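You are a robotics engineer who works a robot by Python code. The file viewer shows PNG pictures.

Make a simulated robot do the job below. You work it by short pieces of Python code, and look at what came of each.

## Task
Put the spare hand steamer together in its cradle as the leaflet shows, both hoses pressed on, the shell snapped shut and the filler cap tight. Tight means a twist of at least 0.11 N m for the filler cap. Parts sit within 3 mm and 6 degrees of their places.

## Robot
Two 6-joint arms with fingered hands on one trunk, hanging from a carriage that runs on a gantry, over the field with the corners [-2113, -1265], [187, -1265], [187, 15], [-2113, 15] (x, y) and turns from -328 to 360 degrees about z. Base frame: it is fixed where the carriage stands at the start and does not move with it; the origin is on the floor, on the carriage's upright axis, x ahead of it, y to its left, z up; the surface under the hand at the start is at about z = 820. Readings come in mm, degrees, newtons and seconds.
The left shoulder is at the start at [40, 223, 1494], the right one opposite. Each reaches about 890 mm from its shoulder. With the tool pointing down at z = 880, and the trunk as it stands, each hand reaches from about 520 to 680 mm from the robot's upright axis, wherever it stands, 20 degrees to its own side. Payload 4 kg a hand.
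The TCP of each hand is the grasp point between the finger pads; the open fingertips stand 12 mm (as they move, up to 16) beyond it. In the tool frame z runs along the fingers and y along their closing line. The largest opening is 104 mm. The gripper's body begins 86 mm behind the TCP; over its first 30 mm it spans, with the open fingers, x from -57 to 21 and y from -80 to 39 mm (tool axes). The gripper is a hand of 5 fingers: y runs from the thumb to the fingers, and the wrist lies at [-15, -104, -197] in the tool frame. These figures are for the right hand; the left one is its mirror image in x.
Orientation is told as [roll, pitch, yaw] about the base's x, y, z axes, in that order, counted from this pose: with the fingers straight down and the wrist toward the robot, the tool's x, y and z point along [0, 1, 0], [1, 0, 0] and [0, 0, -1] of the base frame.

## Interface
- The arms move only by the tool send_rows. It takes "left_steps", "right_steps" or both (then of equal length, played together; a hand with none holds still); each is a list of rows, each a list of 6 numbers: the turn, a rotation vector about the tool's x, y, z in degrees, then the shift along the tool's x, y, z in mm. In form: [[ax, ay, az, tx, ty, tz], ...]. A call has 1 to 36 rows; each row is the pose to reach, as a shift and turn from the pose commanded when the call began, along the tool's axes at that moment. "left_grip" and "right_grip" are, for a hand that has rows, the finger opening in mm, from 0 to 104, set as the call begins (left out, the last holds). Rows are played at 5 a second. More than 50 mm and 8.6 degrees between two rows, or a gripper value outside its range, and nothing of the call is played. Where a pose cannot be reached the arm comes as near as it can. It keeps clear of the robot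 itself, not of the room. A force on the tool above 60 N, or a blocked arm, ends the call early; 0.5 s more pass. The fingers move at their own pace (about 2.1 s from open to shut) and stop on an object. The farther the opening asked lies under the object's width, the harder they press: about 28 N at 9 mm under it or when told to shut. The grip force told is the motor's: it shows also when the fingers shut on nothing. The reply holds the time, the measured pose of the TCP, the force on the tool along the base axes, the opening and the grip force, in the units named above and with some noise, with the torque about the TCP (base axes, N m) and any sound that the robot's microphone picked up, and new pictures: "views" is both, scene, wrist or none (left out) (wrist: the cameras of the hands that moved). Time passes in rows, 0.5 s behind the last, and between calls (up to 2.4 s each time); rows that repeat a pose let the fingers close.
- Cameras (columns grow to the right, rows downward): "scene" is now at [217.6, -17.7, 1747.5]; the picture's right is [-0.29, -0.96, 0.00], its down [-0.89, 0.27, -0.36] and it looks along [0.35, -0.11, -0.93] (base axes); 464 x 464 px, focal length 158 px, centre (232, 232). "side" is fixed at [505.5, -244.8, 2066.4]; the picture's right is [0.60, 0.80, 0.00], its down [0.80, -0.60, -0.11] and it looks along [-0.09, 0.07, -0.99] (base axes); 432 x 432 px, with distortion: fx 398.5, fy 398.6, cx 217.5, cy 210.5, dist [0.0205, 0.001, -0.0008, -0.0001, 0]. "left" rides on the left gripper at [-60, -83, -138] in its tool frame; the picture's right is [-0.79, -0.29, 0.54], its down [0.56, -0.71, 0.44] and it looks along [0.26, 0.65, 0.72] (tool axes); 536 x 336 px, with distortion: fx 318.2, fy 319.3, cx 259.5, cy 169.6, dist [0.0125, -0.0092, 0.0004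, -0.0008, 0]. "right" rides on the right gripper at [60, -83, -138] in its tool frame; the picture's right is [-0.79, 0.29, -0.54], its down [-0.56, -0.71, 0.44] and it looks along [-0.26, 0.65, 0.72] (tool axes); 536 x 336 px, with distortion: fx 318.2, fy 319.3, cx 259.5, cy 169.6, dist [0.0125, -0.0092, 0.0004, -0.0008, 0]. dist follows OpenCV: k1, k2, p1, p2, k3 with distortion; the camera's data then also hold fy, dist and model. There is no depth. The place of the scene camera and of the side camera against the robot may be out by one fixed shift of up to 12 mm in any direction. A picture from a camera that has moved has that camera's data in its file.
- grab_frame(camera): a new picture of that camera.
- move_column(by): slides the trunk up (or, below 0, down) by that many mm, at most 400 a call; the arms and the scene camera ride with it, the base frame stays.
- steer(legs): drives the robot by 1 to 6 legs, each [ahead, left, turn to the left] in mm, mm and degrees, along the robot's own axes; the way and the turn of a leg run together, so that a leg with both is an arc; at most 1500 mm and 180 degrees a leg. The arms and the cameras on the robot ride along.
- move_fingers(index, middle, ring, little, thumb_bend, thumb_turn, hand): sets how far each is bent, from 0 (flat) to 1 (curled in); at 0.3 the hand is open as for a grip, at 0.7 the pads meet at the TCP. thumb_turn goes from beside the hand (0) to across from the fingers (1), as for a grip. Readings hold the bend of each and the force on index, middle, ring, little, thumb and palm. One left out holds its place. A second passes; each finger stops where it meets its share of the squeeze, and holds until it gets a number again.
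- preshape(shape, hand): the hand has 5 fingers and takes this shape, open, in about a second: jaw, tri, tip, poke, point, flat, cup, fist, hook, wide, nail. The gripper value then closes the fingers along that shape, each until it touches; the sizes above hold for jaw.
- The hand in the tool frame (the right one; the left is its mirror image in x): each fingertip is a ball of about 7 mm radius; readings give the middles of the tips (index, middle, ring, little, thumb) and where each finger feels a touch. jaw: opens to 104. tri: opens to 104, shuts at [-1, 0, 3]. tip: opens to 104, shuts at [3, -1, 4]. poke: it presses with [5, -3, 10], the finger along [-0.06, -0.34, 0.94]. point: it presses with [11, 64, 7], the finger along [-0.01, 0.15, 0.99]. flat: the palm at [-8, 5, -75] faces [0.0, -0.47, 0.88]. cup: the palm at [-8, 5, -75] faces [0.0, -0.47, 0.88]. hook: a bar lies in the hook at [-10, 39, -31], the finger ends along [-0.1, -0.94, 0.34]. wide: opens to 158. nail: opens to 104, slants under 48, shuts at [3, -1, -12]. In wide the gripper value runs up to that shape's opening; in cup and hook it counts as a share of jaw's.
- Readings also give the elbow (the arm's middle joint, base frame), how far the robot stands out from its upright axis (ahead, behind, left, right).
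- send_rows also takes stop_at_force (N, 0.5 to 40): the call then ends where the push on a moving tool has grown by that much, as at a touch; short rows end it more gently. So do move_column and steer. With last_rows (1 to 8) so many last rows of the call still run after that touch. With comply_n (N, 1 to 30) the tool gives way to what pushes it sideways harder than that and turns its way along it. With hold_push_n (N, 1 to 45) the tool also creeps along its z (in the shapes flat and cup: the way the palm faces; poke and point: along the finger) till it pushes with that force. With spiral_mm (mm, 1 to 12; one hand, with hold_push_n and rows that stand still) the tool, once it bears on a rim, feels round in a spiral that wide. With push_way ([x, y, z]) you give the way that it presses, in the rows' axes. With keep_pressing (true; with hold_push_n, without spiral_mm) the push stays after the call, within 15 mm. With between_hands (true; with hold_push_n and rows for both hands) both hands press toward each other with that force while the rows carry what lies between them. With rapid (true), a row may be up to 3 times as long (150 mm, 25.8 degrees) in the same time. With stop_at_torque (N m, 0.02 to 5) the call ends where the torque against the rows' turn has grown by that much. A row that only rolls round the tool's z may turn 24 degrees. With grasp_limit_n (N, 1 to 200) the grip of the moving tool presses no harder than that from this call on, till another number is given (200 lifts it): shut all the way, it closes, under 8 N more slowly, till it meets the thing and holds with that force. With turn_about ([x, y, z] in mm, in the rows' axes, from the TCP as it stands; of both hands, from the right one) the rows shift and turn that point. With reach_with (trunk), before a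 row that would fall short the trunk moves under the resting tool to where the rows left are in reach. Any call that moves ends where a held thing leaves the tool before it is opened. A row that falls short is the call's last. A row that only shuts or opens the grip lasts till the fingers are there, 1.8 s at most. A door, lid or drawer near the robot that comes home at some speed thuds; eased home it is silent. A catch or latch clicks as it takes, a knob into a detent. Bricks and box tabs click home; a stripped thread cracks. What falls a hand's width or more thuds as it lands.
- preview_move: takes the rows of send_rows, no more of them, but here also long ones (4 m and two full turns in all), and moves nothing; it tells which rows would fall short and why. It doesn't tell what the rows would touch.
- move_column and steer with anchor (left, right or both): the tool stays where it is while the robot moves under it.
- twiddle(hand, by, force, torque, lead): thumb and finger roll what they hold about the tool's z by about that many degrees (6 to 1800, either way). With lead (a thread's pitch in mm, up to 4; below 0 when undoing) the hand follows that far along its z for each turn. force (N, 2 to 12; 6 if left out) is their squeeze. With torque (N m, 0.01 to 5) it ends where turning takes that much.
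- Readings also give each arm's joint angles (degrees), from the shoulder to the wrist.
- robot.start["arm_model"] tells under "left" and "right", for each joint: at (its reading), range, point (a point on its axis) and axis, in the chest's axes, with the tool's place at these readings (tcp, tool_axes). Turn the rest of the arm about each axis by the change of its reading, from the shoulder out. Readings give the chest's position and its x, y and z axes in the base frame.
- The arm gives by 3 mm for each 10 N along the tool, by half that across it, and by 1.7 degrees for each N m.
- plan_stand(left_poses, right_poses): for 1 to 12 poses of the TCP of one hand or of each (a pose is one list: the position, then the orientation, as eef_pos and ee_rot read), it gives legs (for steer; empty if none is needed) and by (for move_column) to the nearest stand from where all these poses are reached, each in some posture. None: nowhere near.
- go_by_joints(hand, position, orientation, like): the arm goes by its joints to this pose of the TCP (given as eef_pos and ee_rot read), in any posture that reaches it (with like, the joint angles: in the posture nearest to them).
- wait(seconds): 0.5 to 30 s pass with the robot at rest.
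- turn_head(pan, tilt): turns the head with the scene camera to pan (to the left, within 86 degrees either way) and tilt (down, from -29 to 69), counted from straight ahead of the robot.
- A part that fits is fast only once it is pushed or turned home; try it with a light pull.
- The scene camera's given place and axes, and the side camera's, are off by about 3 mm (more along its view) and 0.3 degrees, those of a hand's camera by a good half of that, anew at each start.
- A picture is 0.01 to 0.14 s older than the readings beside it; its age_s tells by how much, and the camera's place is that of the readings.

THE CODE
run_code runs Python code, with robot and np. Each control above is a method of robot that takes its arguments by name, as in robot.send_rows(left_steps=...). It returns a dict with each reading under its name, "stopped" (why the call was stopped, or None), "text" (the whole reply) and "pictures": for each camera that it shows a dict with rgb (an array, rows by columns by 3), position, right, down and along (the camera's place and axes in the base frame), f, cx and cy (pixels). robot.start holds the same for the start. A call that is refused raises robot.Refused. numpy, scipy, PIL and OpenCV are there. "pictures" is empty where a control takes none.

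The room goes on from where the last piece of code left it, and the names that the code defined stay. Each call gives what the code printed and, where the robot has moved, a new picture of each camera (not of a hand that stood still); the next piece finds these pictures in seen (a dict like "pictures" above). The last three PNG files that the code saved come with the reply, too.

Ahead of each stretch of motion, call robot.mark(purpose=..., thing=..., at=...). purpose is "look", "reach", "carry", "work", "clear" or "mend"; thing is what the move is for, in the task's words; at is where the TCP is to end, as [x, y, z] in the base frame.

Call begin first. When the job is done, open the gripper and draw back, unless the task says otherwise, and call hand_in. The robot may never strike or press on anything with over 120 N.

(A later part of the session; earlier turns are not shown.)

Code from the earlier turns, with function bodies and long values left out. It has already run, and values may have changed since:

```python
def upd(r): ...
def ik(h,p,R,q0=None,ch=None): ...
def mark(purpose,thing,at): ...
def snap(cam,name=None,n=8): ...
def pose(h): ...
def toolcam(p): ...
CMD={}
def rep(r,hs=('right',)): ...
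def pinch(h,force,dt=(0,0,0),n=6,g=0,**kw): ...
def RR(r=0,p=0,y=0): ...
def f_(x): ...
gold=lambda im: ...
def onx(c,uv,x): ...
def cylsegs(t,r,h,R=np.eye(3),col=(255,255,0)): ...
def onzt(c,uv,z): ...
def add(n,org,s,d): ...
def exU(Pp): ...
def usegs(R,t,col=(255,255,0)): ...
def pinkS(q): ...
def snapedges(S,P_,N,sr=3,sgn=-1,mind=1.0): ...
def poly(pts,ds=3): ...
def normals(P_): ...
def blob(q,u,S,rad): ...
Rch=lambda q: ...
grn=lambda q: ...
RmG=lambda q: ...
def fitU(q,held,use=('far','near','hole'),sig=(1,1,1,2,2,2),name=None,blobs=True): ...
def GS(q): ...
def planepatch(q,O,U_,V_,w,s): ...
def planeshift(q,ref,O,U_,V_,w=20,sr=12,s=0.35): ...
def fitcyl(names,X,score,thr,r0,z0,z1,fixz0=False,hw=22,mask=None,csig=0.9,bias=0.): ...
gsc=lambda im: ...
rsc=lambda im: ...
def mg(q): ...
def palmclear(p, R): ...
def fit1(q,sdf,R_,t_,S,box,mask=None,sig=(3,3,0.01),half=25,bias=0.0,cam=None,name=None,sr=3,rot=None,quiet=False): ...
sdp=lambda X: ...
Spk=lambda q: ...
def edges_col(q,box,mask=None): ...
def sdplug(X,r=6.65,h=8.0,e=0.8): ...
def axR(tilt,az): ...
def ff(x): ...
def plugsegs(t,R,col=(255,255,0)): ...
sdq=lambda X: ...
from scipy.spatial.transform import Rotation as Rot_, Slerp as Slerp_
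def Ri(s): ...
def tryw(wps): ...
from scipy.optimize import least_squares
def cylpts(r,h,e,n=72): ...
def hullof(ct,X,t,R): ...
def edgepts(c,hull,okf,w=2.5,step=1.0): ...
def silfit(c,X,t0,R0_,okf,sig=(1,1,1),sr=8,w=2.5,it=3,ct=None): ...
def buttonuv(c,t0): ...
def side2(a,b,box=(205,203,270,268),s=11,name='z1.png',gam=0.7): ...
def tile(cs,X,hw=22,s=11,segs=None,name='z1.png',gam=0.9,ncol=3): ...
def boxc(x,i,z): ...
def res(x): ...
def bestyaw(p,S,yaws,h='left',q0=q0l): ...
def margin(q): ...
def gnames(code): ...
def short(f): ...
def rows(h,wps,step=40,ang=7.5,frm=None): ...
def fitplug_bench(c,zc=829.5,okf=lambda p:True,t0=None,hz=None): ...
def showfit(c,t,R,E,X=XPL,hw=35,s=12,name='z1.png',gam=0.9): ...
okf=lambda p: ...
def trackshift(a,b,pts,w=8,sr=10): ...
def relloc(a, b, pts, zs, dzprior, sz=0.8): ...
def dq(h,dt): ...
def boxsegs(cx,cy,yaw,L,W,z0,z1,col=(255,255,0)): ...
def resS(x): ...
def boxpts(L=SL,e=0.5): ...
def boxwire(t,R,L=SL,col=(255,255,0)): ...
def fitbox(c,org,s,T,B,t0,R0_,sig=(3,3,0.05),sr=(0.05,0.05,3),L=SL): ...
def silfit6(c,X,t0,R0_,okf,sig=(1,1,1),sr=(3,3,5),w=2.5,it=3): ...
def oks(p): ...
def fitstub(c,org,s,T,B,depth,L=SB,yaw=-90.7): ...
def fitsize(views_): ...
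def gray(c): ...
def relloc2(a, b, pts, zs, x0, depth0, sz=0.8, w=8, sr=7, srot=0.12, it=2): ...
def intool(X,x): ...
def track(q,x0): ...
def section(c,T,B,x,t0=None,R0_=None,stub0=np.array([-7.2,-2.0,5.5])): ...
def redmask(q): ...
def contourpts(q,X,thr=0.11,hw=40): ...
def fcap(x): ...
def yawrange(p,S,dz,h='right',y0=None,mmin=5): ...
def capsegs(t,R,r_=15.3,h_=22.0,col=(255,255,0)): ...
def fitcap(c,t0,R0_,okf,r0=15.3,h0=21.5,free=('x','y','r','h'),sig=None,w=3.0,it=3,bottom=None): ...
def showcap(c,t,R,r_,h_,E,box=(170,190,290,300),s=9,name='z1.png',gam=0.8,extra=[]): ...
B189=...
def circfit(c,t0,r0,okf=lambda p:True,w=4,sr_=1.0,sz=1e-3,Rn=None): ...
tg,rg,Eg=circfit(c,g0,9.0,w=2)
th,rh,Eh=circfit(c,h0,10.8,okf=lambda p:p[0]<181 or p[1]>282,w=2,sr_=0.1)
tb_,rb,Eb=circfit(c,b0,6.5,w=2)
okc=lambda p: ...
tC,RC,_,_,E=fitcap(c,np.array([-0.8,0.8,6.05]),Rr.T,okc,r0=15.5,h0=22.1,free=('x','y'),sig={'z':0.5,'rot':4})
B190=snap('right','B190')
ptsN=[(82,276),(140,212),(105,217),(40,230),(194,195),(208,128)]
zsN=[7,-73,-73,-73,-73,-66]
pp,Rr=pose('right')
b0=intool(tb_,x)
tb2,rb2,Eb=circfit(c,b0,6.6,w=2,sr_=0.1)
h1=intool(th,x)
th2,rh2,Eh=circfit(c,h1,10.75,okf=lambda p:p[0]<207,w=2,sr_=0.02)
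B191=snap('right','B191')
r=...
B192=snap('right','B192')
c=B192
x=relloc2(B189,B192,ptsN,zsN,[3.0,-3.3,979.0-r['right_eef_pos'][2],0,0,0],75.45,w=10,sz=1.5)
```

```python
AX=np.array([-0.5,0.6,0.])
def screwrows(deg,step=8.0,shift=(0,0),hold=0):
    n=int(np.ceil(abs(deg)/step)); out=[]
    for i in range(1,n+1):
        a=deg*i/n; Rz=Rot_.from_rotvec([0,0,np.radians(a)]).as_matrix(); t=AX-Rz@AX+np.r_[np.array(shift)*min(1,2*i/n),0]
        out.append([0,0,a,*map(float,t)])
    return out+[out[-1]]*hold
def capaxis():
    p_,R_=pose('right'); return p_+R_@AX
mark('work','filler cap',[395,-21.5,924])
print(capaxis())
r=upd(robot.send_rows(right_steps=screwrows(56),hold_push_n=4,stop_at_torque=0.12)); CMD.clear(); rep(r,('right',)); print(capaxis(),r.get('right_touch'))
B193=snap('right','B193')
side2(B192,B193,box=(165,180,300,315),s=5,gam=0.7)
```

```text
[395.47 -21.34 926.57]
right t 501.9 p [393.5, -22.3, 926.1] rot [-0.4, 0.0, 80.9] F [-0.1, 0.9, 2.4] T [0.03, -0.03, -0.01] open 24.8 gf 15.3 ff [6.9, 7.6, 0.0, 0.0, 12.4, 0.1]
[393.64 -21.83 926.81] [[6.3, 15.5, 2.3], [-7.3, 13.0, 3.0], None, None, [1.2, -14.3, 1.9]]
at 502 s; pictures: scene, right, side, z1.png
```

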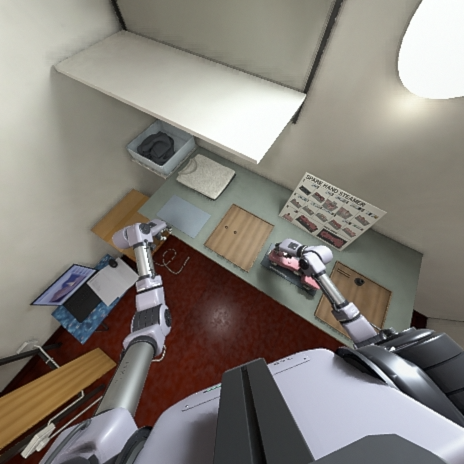

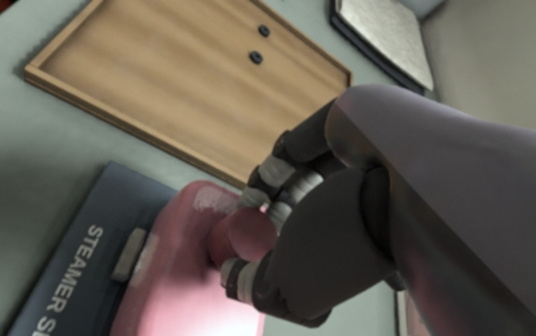

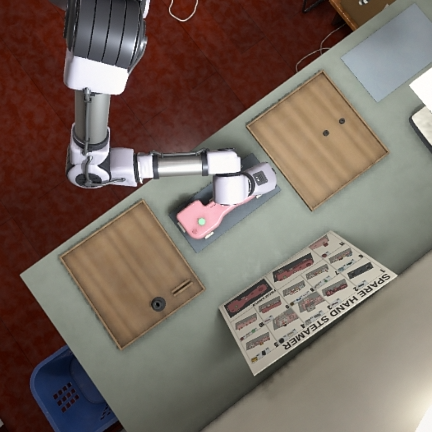

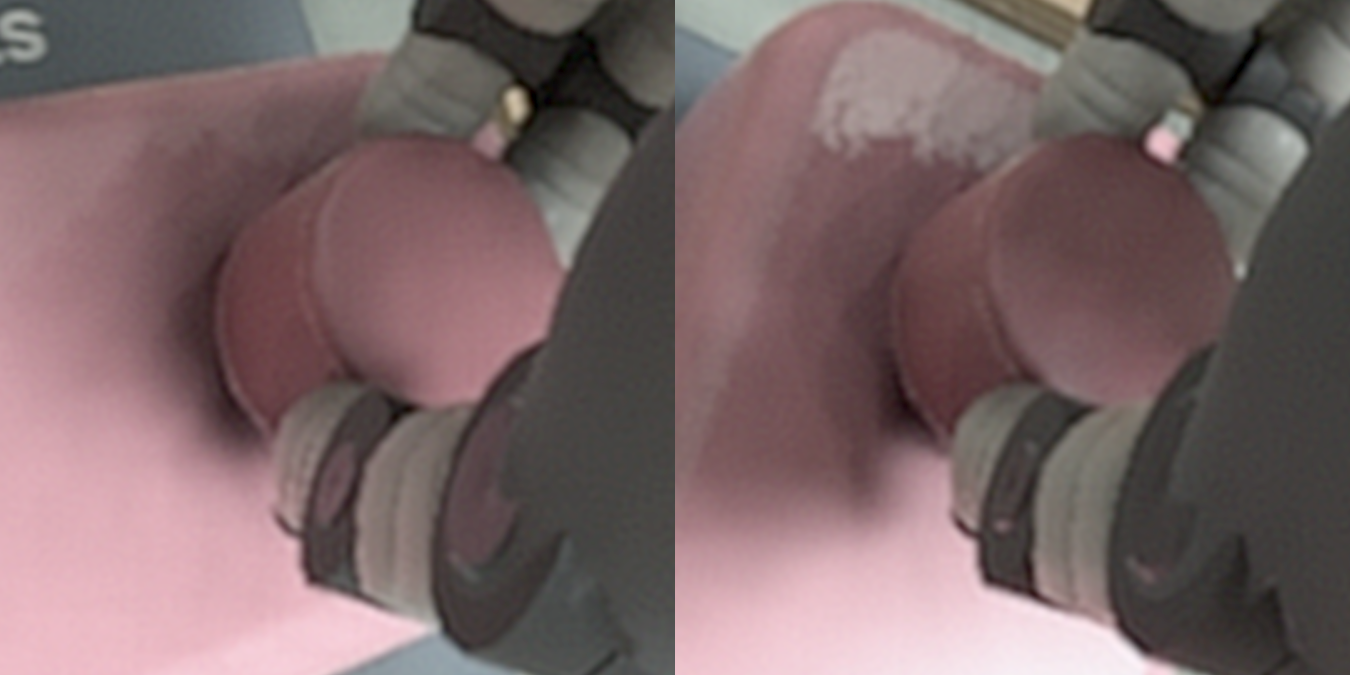

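```python
print(robot.preview_move(right_steps=screwrows(88))['text'].split('\n')[0][:200])
pp,Rr=pose('right')
for yw in (40,20,0,-10,-20): print(yw,ik('right',pp,RR(0,0,yw),q0=np.array([-10,0,100,-30,-55,50.])))
r=upd(robot.send_rows(right_steps=screwrows(88),hold_push_n=4,stop_at_torque=0.12)); CMD.clear(); rep(r,('right',)); print(capaxis(),r.get('right_touch'),r['right_joint angles'])
B194=snap('right','B194')
side2(B193,B194,box=(165,180,300,315),s=5,gam=0.7)
```

```text
every row is in reach
40 (array([-26.76,   7.58, 110.86,  -2.52, -47.87,  15.51]), np.float64(1.5583418786108402e-13))
20 (array([-24.94,   0.44, 107.7 , -21.46, -51.45,  37.86]), np.float64(0.001130537838231235))
0 (array([-21.66,  -4.75, 103.7 , -35.67, -59.17,  58.48]), np.float64(2.6812987050722663e-13))
-10 (array([-19.49,  -6.61, 101.48, -40.55, -64.36,  67.81]), np.float64(2.2300177457843823e-13))
-20 (array([-17.01,  -7.98,  99.12, -43.93, -70.21,  76.55]), np.float64(2.5421149729252077e-13))
right t 504.6 p [395.0, -21.0, 924.5] rot [0.0, -0.2, -7.1] F [-2.2, -0.9, 3.2] T [0.02, 0.06, 0.04] open 24.7 gf 15.5 ff [6.3, 7.5, 0.0, 0.0, 14.4, 0.0]
[394.83 -21.84 925.06] [[5.8, 14.0, 2.7], [-8.2, 13.2, 4.0], None, None, [0.8, -15.2, 3.0]] [-20.0, -6.2, 0.0, 101.6, -39.8, -62.6, 65.8]
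at 505 s; pictures: scene, right, side, z1.png
```

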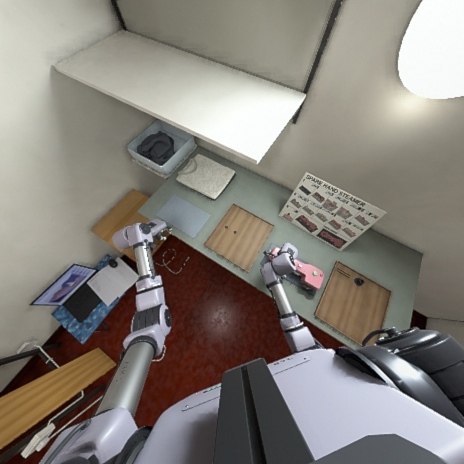

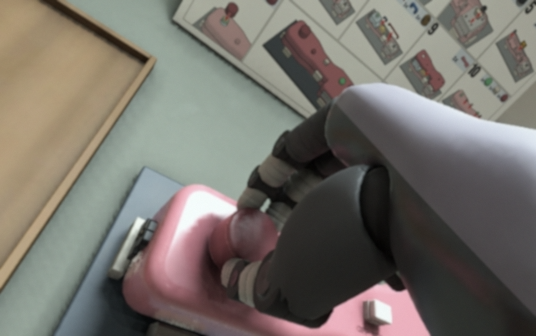

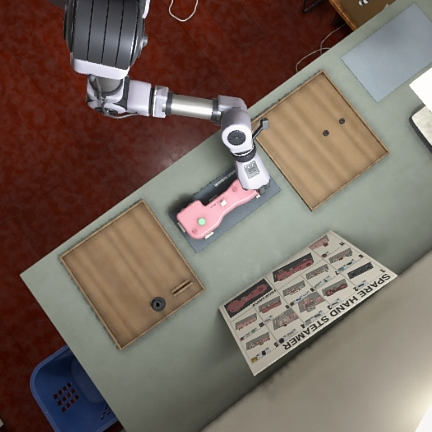

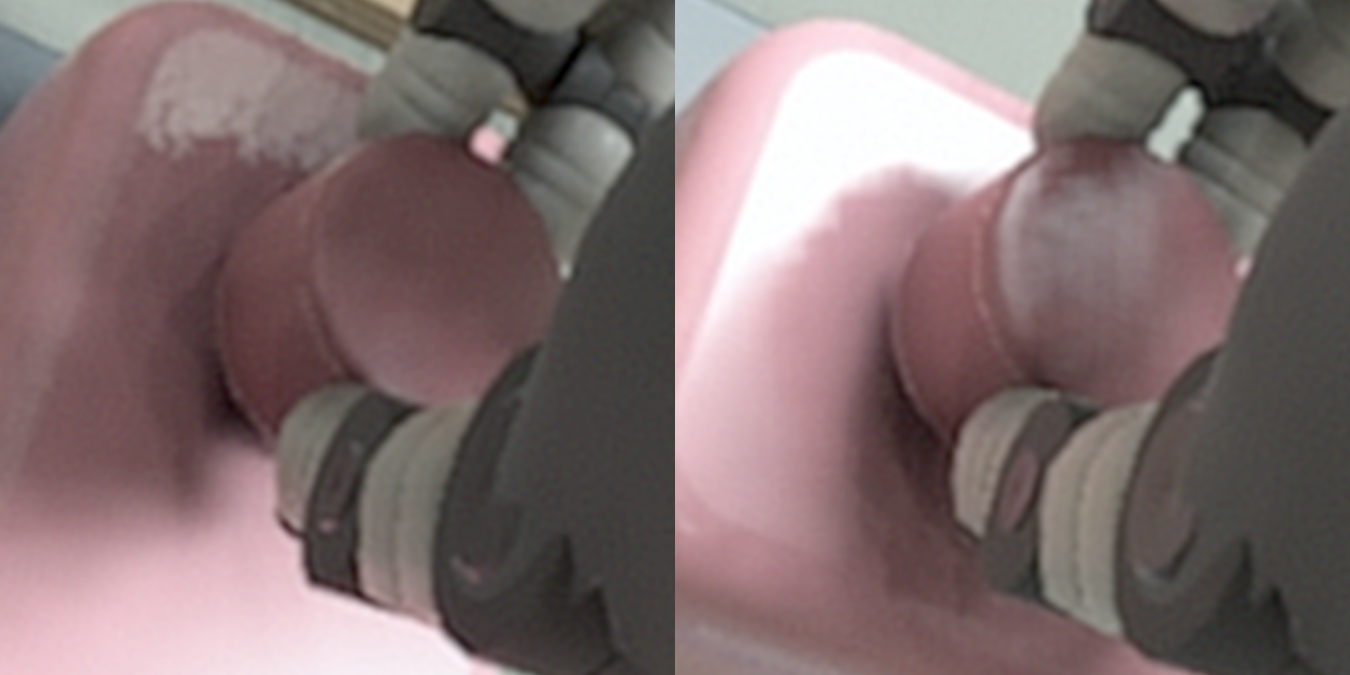

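```python
def backrows(deg,n=8,dz=-0.8,shift=(0,0)):
    out=[[0,0,0,0,0,dz]]*2
    out+=[[0,0,-deg*f,0,0,dz] for f in np.array([0.08,0.21,0.35,0.5,0.65,0.79,0.9,0.96])]
    Rz=Rot_.from_rotvec([0,0,np.radians(-deg)]).as_matrix(); t=AX-Rz@AX+np.r_[shift,0]
    return out+[[0,0,-deg,float(t[0]),float(t[1]),dz]]
pp,Rr=pose('right')
sh_=(Rr.T@np.array([-0.8,-0.3,0]))[:2]
rw=backrows(146,shift=sh_)
print(robot.preview_move(right_steps=rw)['text'].split('\n')[0][:200])
r=upd(robot.send_rows(right_steps=rw,right_grip=44)); CMD.clear(); rep(r,('right',)); print(capaxis())
B195=snap('right','B195'); c=B195; pp,Rr=pose('right')
x=relloc2(B189,B195,ptsN,zsN,[3.0,-3.3,979.0-r['right_eef_pos'][2],0,0,-2],75.45,w=10,sz=1.5,srot=0.3)
print('hole',intool(th,x))
okc=lambda p: not (p[1]>262 and p[0]>212) and p[0]<270
tC2,RC2,_,_,E=fitcap(c,np.array([-0.7,0.6,5.8]),Rr.T,okc,r0=15.5,h0=22.1,free=('x','y'),sig={'z':0.7,'rot':3})
showcap(c,tC2,RC2,15.5,22.1,E,box=(180,175,300,295))
```

```text
every row is in reach
right t 508.7 p [393.6, -23.9, 924.2] rot [-0.5, 0.3, 139.1] F [0.6, -0.9, -0.5] T [-0.02, -0.03, 0.02] open 45.6 gf 0.1 ff [0.1, 0.1, 0.1, 0.0, 0.0, 0.0]
[393.72 -22.82 925.52]
rel [ 3.04 -3.61 54.5  -0.07 -0.23 -2.21] n 6 rms 0.44
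hole [-0.71  1.   20.96]
t [ 2.   -5.9  -4.33] rot [-6.3 -4.3] r 15.5 h 22.1 rms 0.52 94
at 509 s; pictures: scene, right, side, z1.png
```

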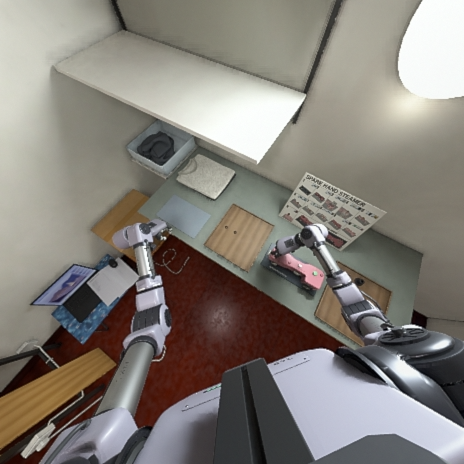

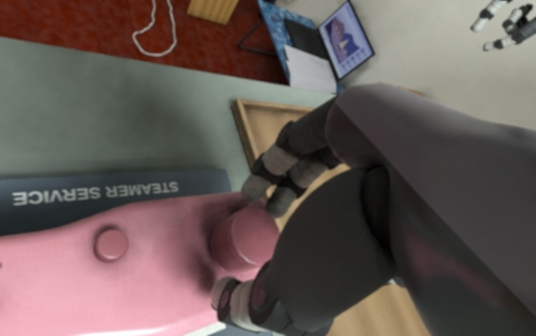

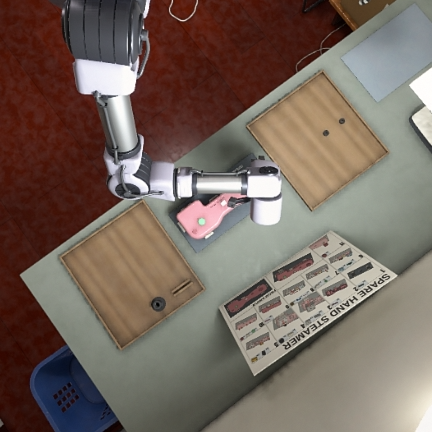

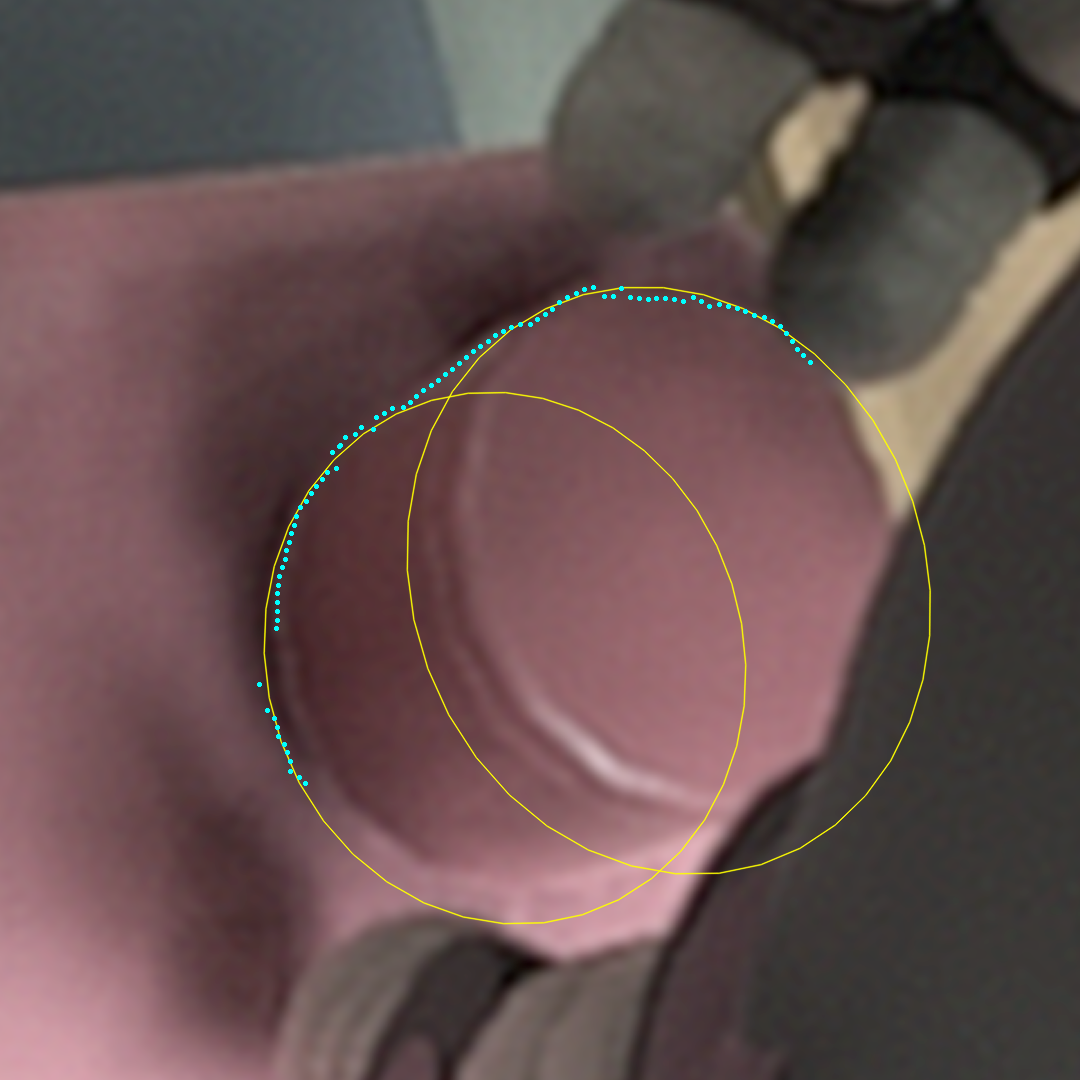

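```python
r=pinch('right',12,n=4); print(r.get('right_touch'))
turned=144
r=upd(robot.send_rows(right_steps=screwrows(146,step=5.5),hold_push_n=4,stop_at_torque=0.08)); CMD.clear(); rep(r,('right',)); print(capaxis(),r.get('right_touch'),r['right_joint angles'])
B196=snap('right','B196')
side2(B194,B196,box=(165,180,300,315),s=5,gam=0.7)
```

```text
right t 510.9 p [393.7, -24.0, 924.1] rot [-0.3, 0.2, 139.1] F [0.0, -0.2, 0.1] T [0.02, -0.02, 0.02] open 25.8 gf 8.3 ff [3.5, 3.0, 0.0, 0.0, 6.5, 0.0]
  tips [[7.5, 20.6, 4.6], [-9.3, 17.1, 3.5], [-25.8, -6.8, -62.8], [-41.6, -8.8, -67.9], [-0.3, -19.8, 2.6]]
[[6.5, 15.5, 4.3], [-6.0, 14.0, 3.1], None, None, [1.2, -16.2, 2.7]]
right t 516.7 p [394.3, -22.4, 921.9] rot [0.0, -0.4, -7.0] F [-1.4, -1.4, 5.6] T [-0.02, 0.01, 0.02] open 25.0 gf 12.7 ff [5.1, 4.5, 0.1, 0.0, 10.9, 0.0]
[394.45 -22.65 922.62] [[6.9, 14.7, 3.2], [-6.8, 13.6, 3.9], None, None, [1.6, -15.0, 2.7]] [-20.2, -6.0, 0.0, 101.1, -39.9, -61.8, 66.2]
at 517 s; pictures: scene, right, side, z1.png
```

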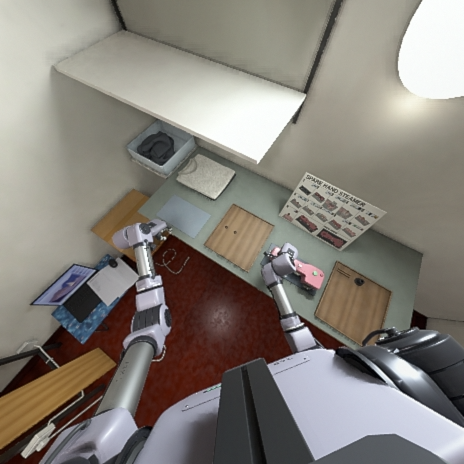

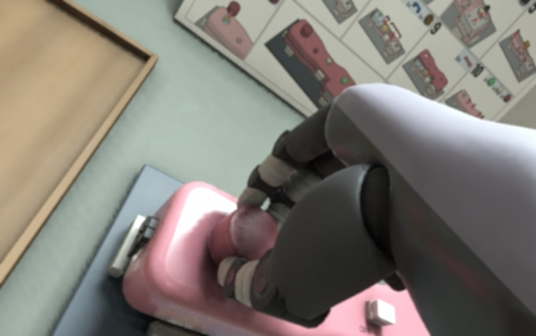

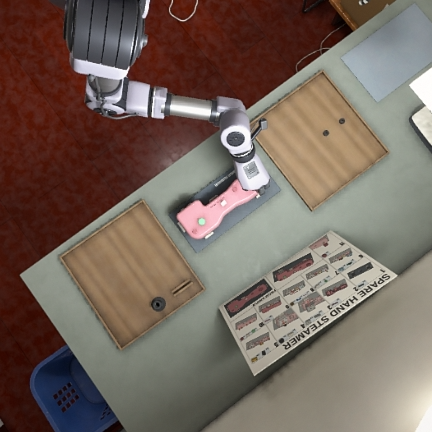

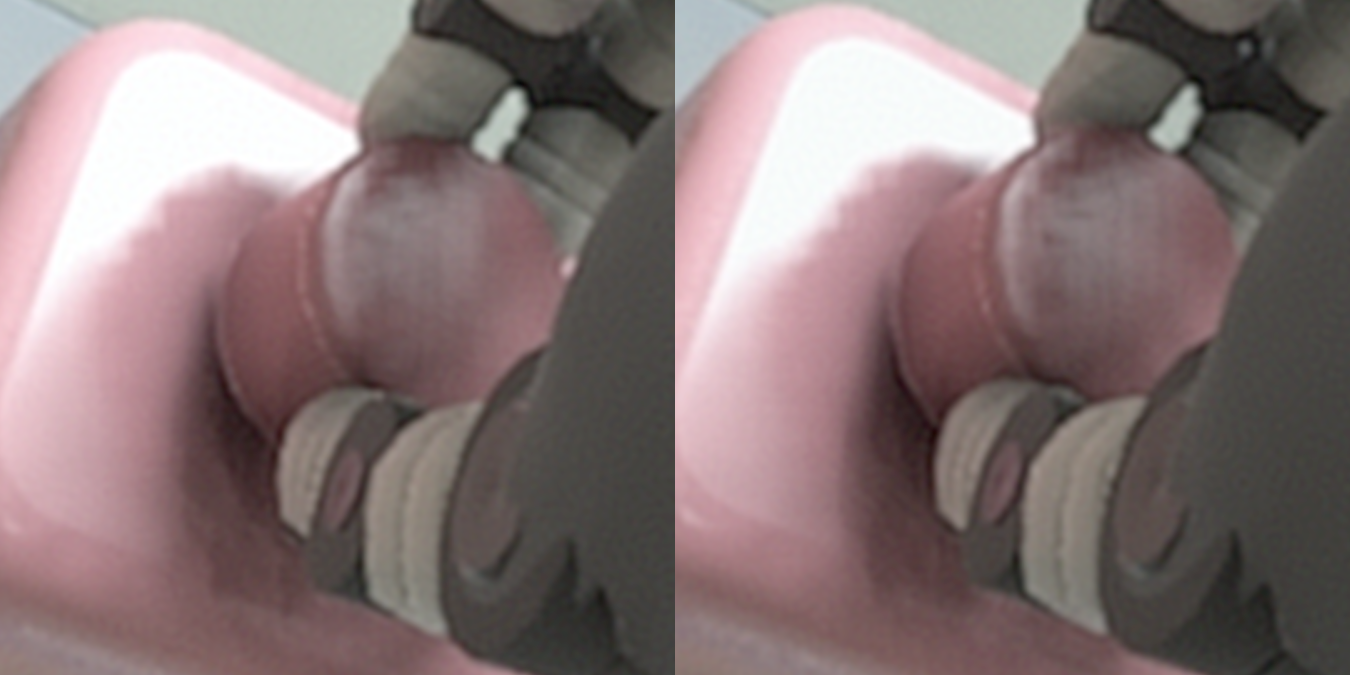

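```python
pp,Rr=pose('right')
sh_=(Rr.T@np.array([-0.2,0.0,0]))[:2]
rw=backrows(146,shift=sh_,dz=-1.8)
r=upd(robot.send_rows(right_steps=rw,right_grip=44)); CMD.clear(); rep(r,('right',)); print(capaxis())
B197=snap('right','B197'); c=B197; pp,Rr=pose('right')
x=relloc2(B195,B197,[(112,245),(150,190),(100,193),(40,200),(225,172)],[7,-73,-73,-73,-73],[0,0,1.5,0,0,0],20.96,w=10,sz=1.5,srot=0.3)
print('hole',intool([-0.71,1.0,20.96],x))
side2(B195,B197,box=(185,185,295,295),s=6,gam=0.7)
```

```text
right t 519.3 p [394.7, -21.8, 921.4] rot [-0.1, 0.5, 139.0] F [-0.1, -0.8, 0.4] T [0.03, 0.04, -0.02] open 44.9 gf 0.1 ff [0.0, 0.0, 0.1, 0.1, 0.0, 0.0]
[394.74 -22.   922.66]
rel [-0.26 -0.18  3.28  0.16  0.32 -0.  ] n 5 rms 0.12
hole [-0.55  1.23 17.67]
at 519 s; pictures: scene, right, side, z1.png
```

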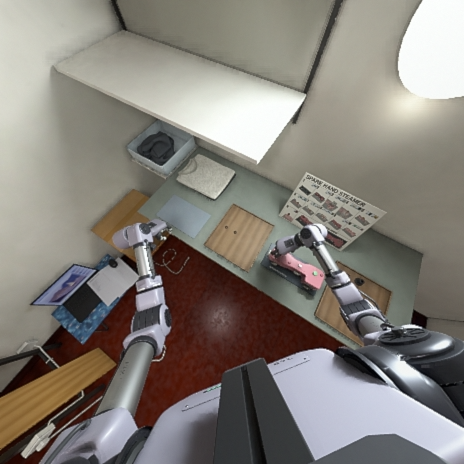

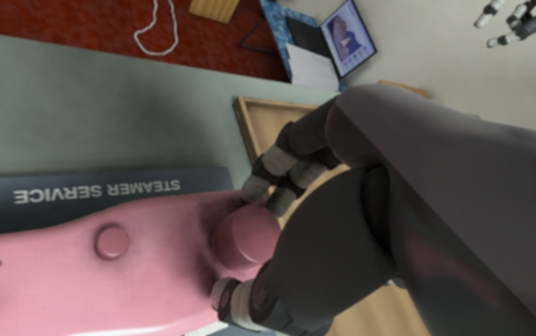

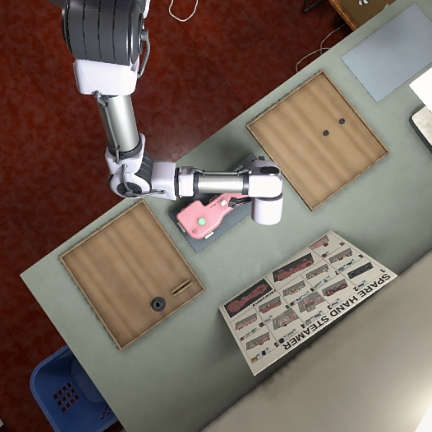

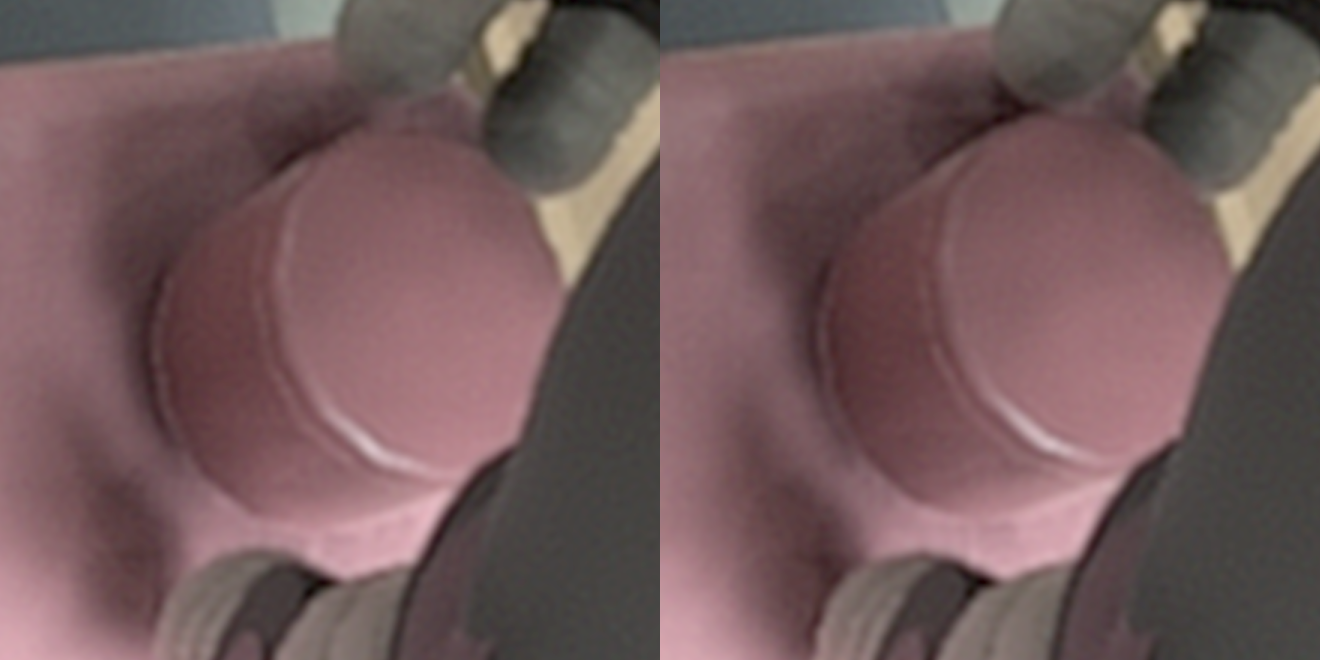

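```python
r=pinch('right',13,n=5); print(r.get('right_touch'))
y0=r['right_ee_rot'][2]
r=upd(robot.send_rows(right_steps=screwrows(144,step=4.5),hold_push_n=4,stop_at_torque=0.08)); CMD.clear(); rep(r,('right',)); print(capaxis(),r.get('right_touch'),'turned',y0-r['right_ee_rot'][2])
B198=snap('right','B198')
print([l for l in r['text'].split('\n') if 'heard' in l or 'stopp' in l])
```

```text
right t 521.4 p [394.4, -21.5, 921.4] rot [0.0, 0.4, 138.8] F [-0.5, 1.3, 0.3] T [0.02, 0.03, -0.02] open 25.5 gf 9.5 ff [3.8, 3.9, 0.0, 0.0, 7.0, 0.1]
  tips [[7.3, 19.2, 4.4], [-10.2, 17.9, 4.1], [-26.1, -7.3, -62.9], [-41.6, -10.0, -68.8], [-1.0, -19.0, 3.3]]
[[6.1, 14.4, 4.4], [-5.9, 13.7, 4.3], None, None, [-0.4, -15.3, 1.5]]
right t 528.2 p [393.6, -21.3, 919.5] rot [0.0, -0.5, -4.9] F [-1.3, -0.6, 2.0] T [-0.04, 0.01, 0.04] open 25.5 gf 13.0 ff [6.2, 5.6, 0.0, 0.1, 11.7, 0.0]
[394.49 -21.7  919.79] [[6.1, 14.9, 2.7], [-7.3, 13.9, 4.2], None, None, [-0.2, -14.5, 2.2]] turned 143.70000000000002
[]
at 528 s; pictures: scene, right, side
```

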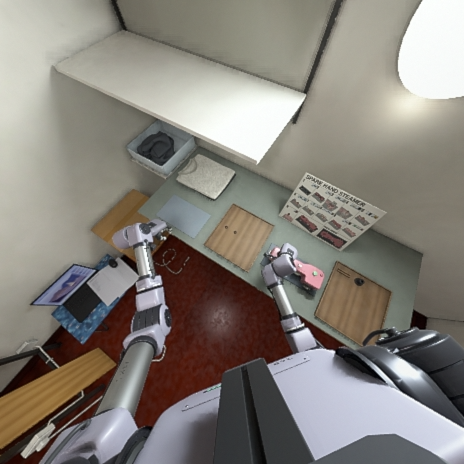

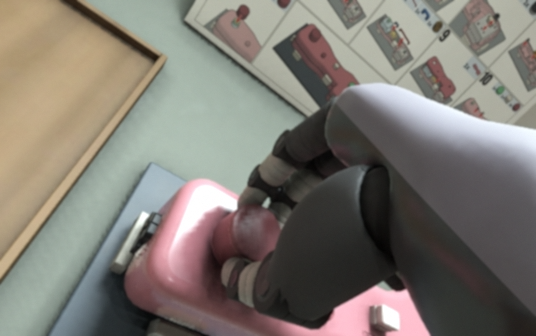

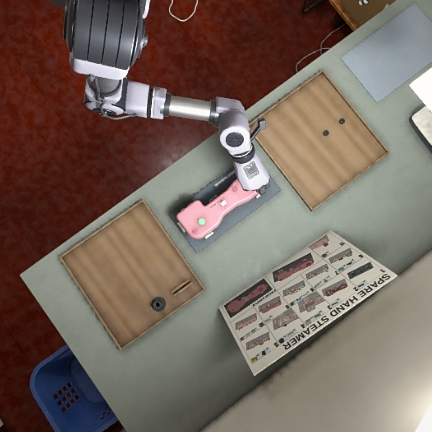

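```python
rw=backrows(144,shift=(0,0),dz=-1.6)
r=upd(robot.send_rows(right_steps=rw,right_grip=44)); CMD.clear(); rep(r,('right',)); print(capaxis())
B199=snap('right','B199'); c=B199; pp,Rr=pose('right')
x=relloc2(B195,B199,[(112,245),(150,190),(100,193),(40,200),(225,172)],[7,-73,-73,-73,-73],[0,0,4,0,0,0],20.96,w=10,sz=1.5,srot=0.3)
hole9=intool([-0.71,1.0,20.96],x); print('hole',hole9)
side2(B197,B199,box=(185,185,295,295),s=6,gam=0.7)
def capheight(c,hole):
    # cap on the neck's axis: fit only its height from the silhouette
    ct=toolcam(c); Rn=pose('right')[1].T; okc=lambda p: (not (p[1]>262 and p[0]>232)) and p[0]<275
    X=cylpts(15.5,22.1,1.0,n=60); g=0.0; out=None
    t=np.array([hole[0]-0.5,hole[1]-0.4,hole[2]-11.05-2.5])
    for k in range(3):
        hull,_=hullof(ct,X,t,Rn); E=edgepts(c,hull-0.5,okc,w=3 if k==0 else 1.6)+0.5
        def f(x):
            _,eq=hullof(ct,X,np.array([hole[0]-0.5+x[1],hole[1]-0.4+x[2],x[0]]),Rn); return np.r_[(E@eq[:,:2].T+eq[:,2]).max(1)/0.6,x[1:]/0.05]
        s=least_squares(f,[t[2],0,0],loss='soft_l1'); t[2]=s.x[0]
    print('gap under cap',round(hole[2]-t[2]-11.05,2),'cap centre z',round(t[2],2)); return t,E
for q,h_ in ((B195,np.array([-0.71,1.0,20.96])),(B197,np.array([-0.55,1.23,17.67])),(B199,hole9)): t_,E=capheight(q,h_)
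showcap(B199,t_,pose('right')[1].T,15.5,22.1,E,box=(180,175,300,295),name='z2.png')
```

```text
right t 530.7 p [393.4, -22.6, 919.4] rot [0.1, 0.0, 138.8] F [0.2, 0.0, 0.6] T [-0.01, 0.02, -0.02] open 42.5 gf 0.0 ff [0.0, 0.0, 0.1, 0.1, 0.0, 0.1]
[393.22 -23.15 920.25]
rel [ 1.93 -0.53  5.61 -0.48  0.2   0.15] n 5 rms 0.22
hole [-2.69  1.4  15.36]
gap under cap 4.58 cap centre z 5.33
gap under cap 3.85 cap centre z 2.77
gap under cap 3.59 cap centre z 0.72
at 531 s; pictures: scene, right, side, z1.png, z2.png
```

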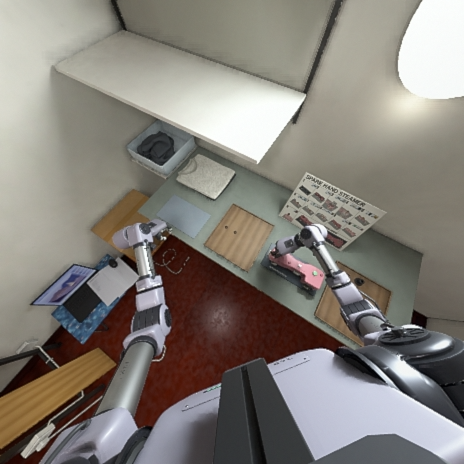

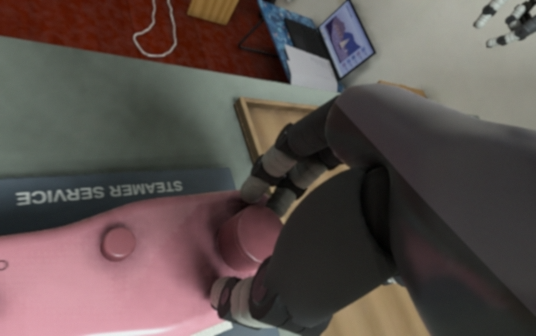

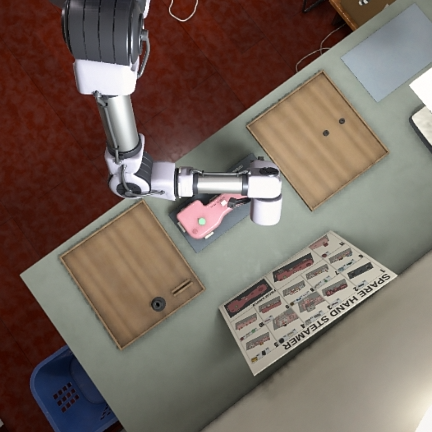

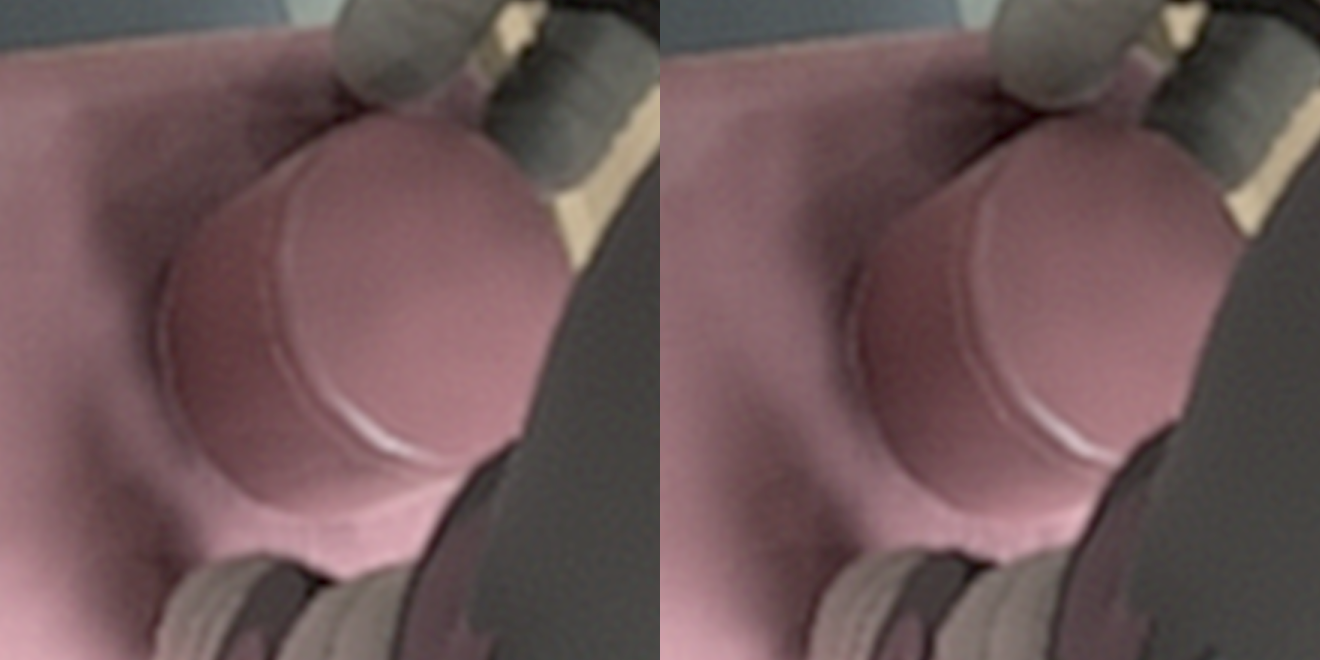

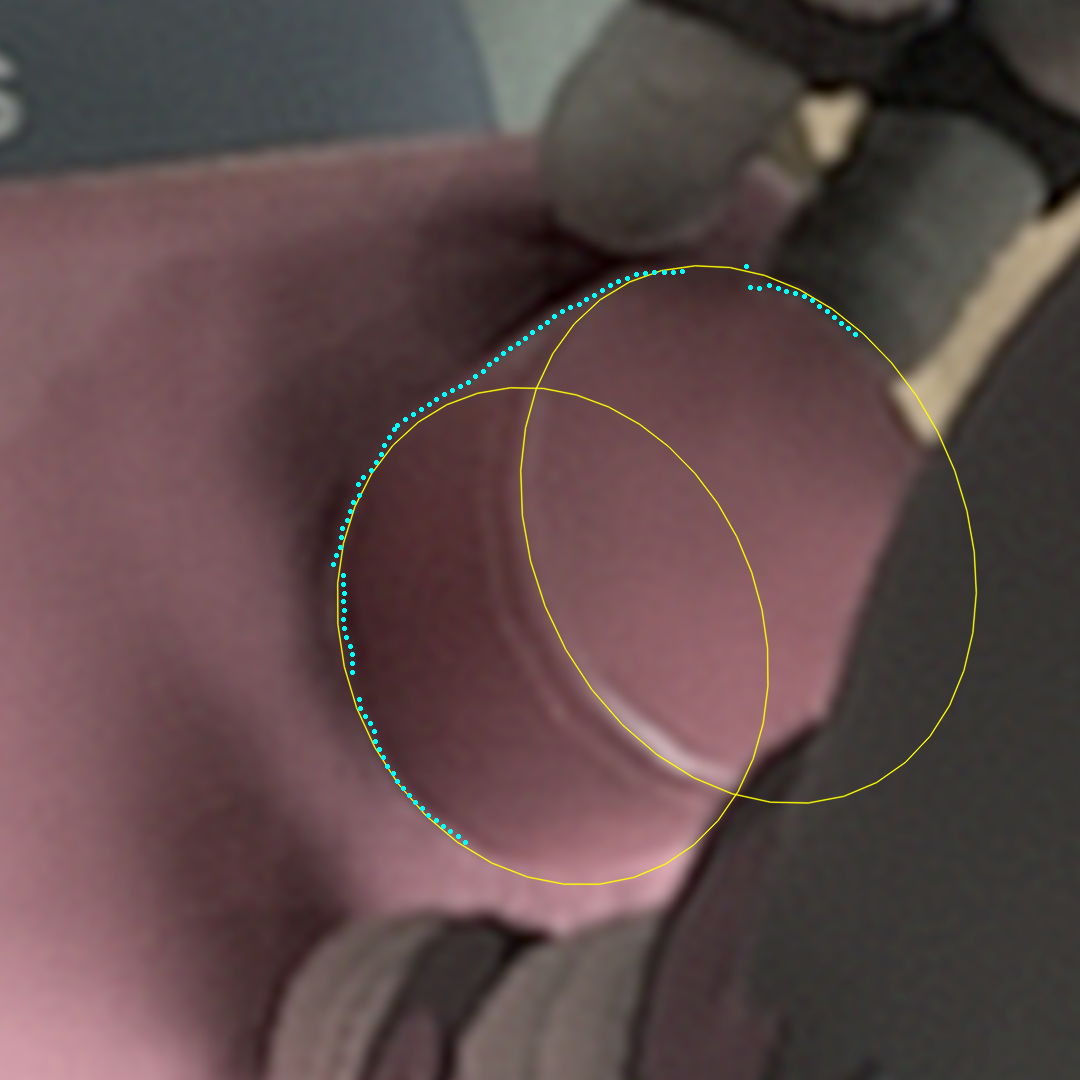

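```python
r=upd(robot.send_rows(right_steps=[[0,0,0,-1.2,0.2,-2.5],[0,0,0,-2.2,0.4,-4.5]],right_grip=38)); CMD.clear(); rep(r,('right',))
B200=snap('right','B200')
x=relloc2(B195,B200,[(112,245),(150,190),(100,193),(40,200),(225,172)],[7,-73,-73,-73,-73],[0,0,1,0,0,0],20.96,w=10,sz=1.5,srot=0.3)
h_=intool([-0.71,1.0,20.96],x); print('hole',h_); t_,E=capheight(B200,h_); print(t_)
```

```text
right t 531.6 p [395.3, -20.0, 924.0] rot [0.1, 0.1, 138.7] F [0.1, 0.2, -0.1] T [-0.02, 0.01, 0.03] open 35.7 gf 0.1 ff [0.0, 0.0, 0.0, 0.1, 0.1, 0.0]
rel [-1.29  0.81  1.99 -0.33  0.43  0.58] n 5 rms 0.12
hole [ 0.44  0.08 18.97]
gap under cap 2.7 cap centre z 5.22
[-0.06 -0.32  5.22]
at 532 s; pictures: scene, right, side
```

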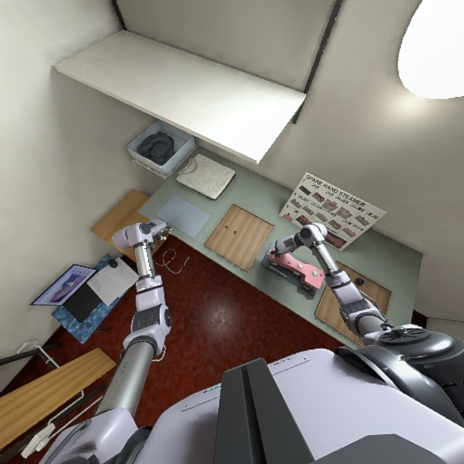

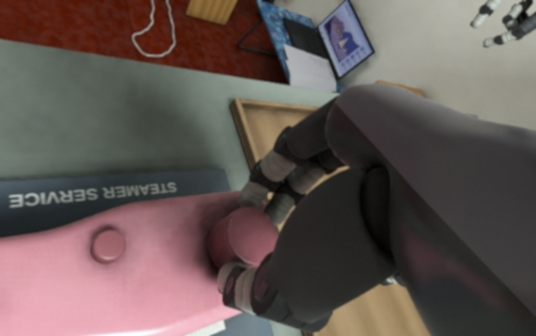

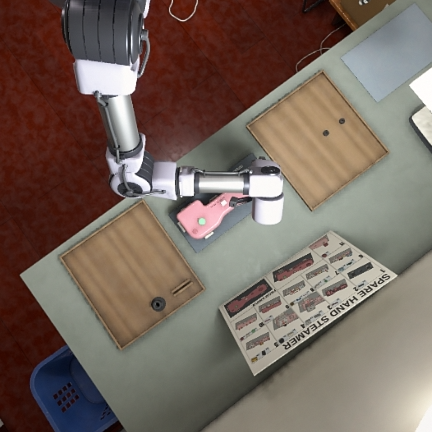

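```python
r=pinch('right',14,n=5); print(r.get('right_touch'))
y0=r['right_ee_rot'][2]
r=upd(robot.send_rows(right_steps=screwrows(144,step=4.5),hold_push_n=3,stop_at_torque=0.08)); CMD.clear(); rep(r,('right',)); print(capaxis(),r.get('right_touch'),'turned',y0-r['right_ee_rot'][2])
B201=snap('right','B201')
print([l for l in r['text'].split('\n') if 'heard' in l or 'stopp' in l])
```

```text
right t 533.5 p [395.0, -20.0, 923.9] rot [0.1, 0.0, 138.7] F [0.3, 0.1, -0.3] T [0.01, 0.04, -0.01] open 23.2 gf 11.8 ff [5.6, 4.1, 0.1, 0.0, 10.0, 0.0]
  tips [[6.5, 20.0, 4.6], [-10.1, 18.3, 3.1], [-26.8, -5.5, -64.0], [-42.2, -8.4, -68.3], [-0.3, -18.4, 2.9]]
[[6.8, 14.8, 4.2], [-7.2, 13.6, 4.0], None, None, [-0.5, -14.0, 1.9]]
right t 540.3 p [393.7, -20.3, 921.9] rot [-0.2, -0.5, -5.0] F [-1.7, -2.9, 3.4] T [0.01, -0.02, 0.01] open 23.0 gf 13.4 ff [7.7, 5.5, 0.1, 0.0, 13.1, 0.0]
[394.19 -20.79 922.05] [[7.5, 14.9, 3.9], [-6.8, 12.6, 2.9], None, None, [1.4, -14.3, 2.0]] turned 143.7
[]
at 540 s; pictures: scene, right, side
```

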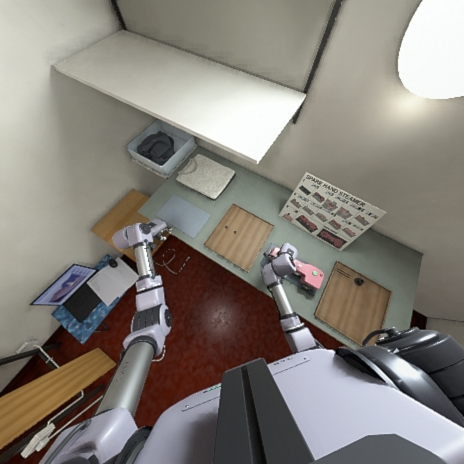

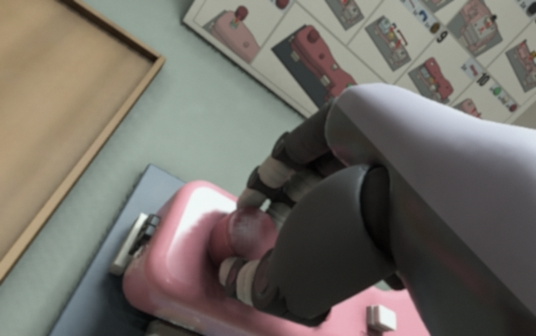

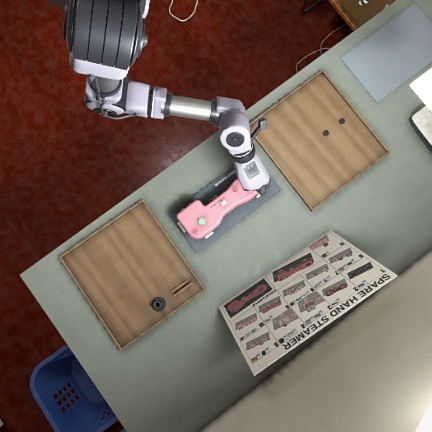

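```python
pp,Rr=pose('right'); sh_=(Rr.T@np.array([-0.7,-1.2,0]))[:2]
r=upd(robot.send_rows(right_steps=[[0,0,0,*(sh_*0.6),-1.2],[0,0,0,*sh_,-2.4],[0,0,0,*sh_,-3.6],[0,0,0,*sh_,-3.6],[0,0,0,*sh_,-3.6],[0,0,0,*sh_,-3.6]])); CMD.clear(); rep(r,('right',))
print([l for l in r['text'].split('\n') if 'mean' in l])
B202=snap('right','B202')
side2(B201,B202,box=(100,150,420,336),s=2,gam=0.8,name='z1.png')
side2(B201,B202,box=(185,185,295,295),s=6,gam=0.7,name='z2.png')
print(trackshift(B201,B202,[(380,318),(190,188),(148,228),(135,232),(150,168),(222,225),(238,215),(160,60)],w=8,sr=7).round(2))
```

```text
right t 541.7 p [394.0, -21.2, 922.7] rot [-0.2, -0.5, -5.0] F [0.7, -1.9, 0.5] T [0.01, -0.04, 0.06] open 22.6 gf 13.9 ff [8.5, 5.0, 0.0, 0.0, 12.4, 0.0]
['left_mean force: [-0.41, 0.06, -0.11]', 'right_mean force: [0.4, -2.63, -0.05]']
[[380.   318.    -1.83  -1.17   1.  ]
 [190.   188.    -0.67  -0.5    1.  ]
 [148.   228.    -0.5   -0.67   0.99]
 [135.   232.    -0.83  -0.17   1.  ]
 [150.   168.    -0.67  -0.5    1.  ]
 [222.   225.    -0.67  -0.67   0.98]
 [238.   215.     0.    -1.     0.99]
 [160.    60.    -0.83  -0.17   1.  ]]
at 542 s; pictures: scene, side, z1.png, z2.png
```

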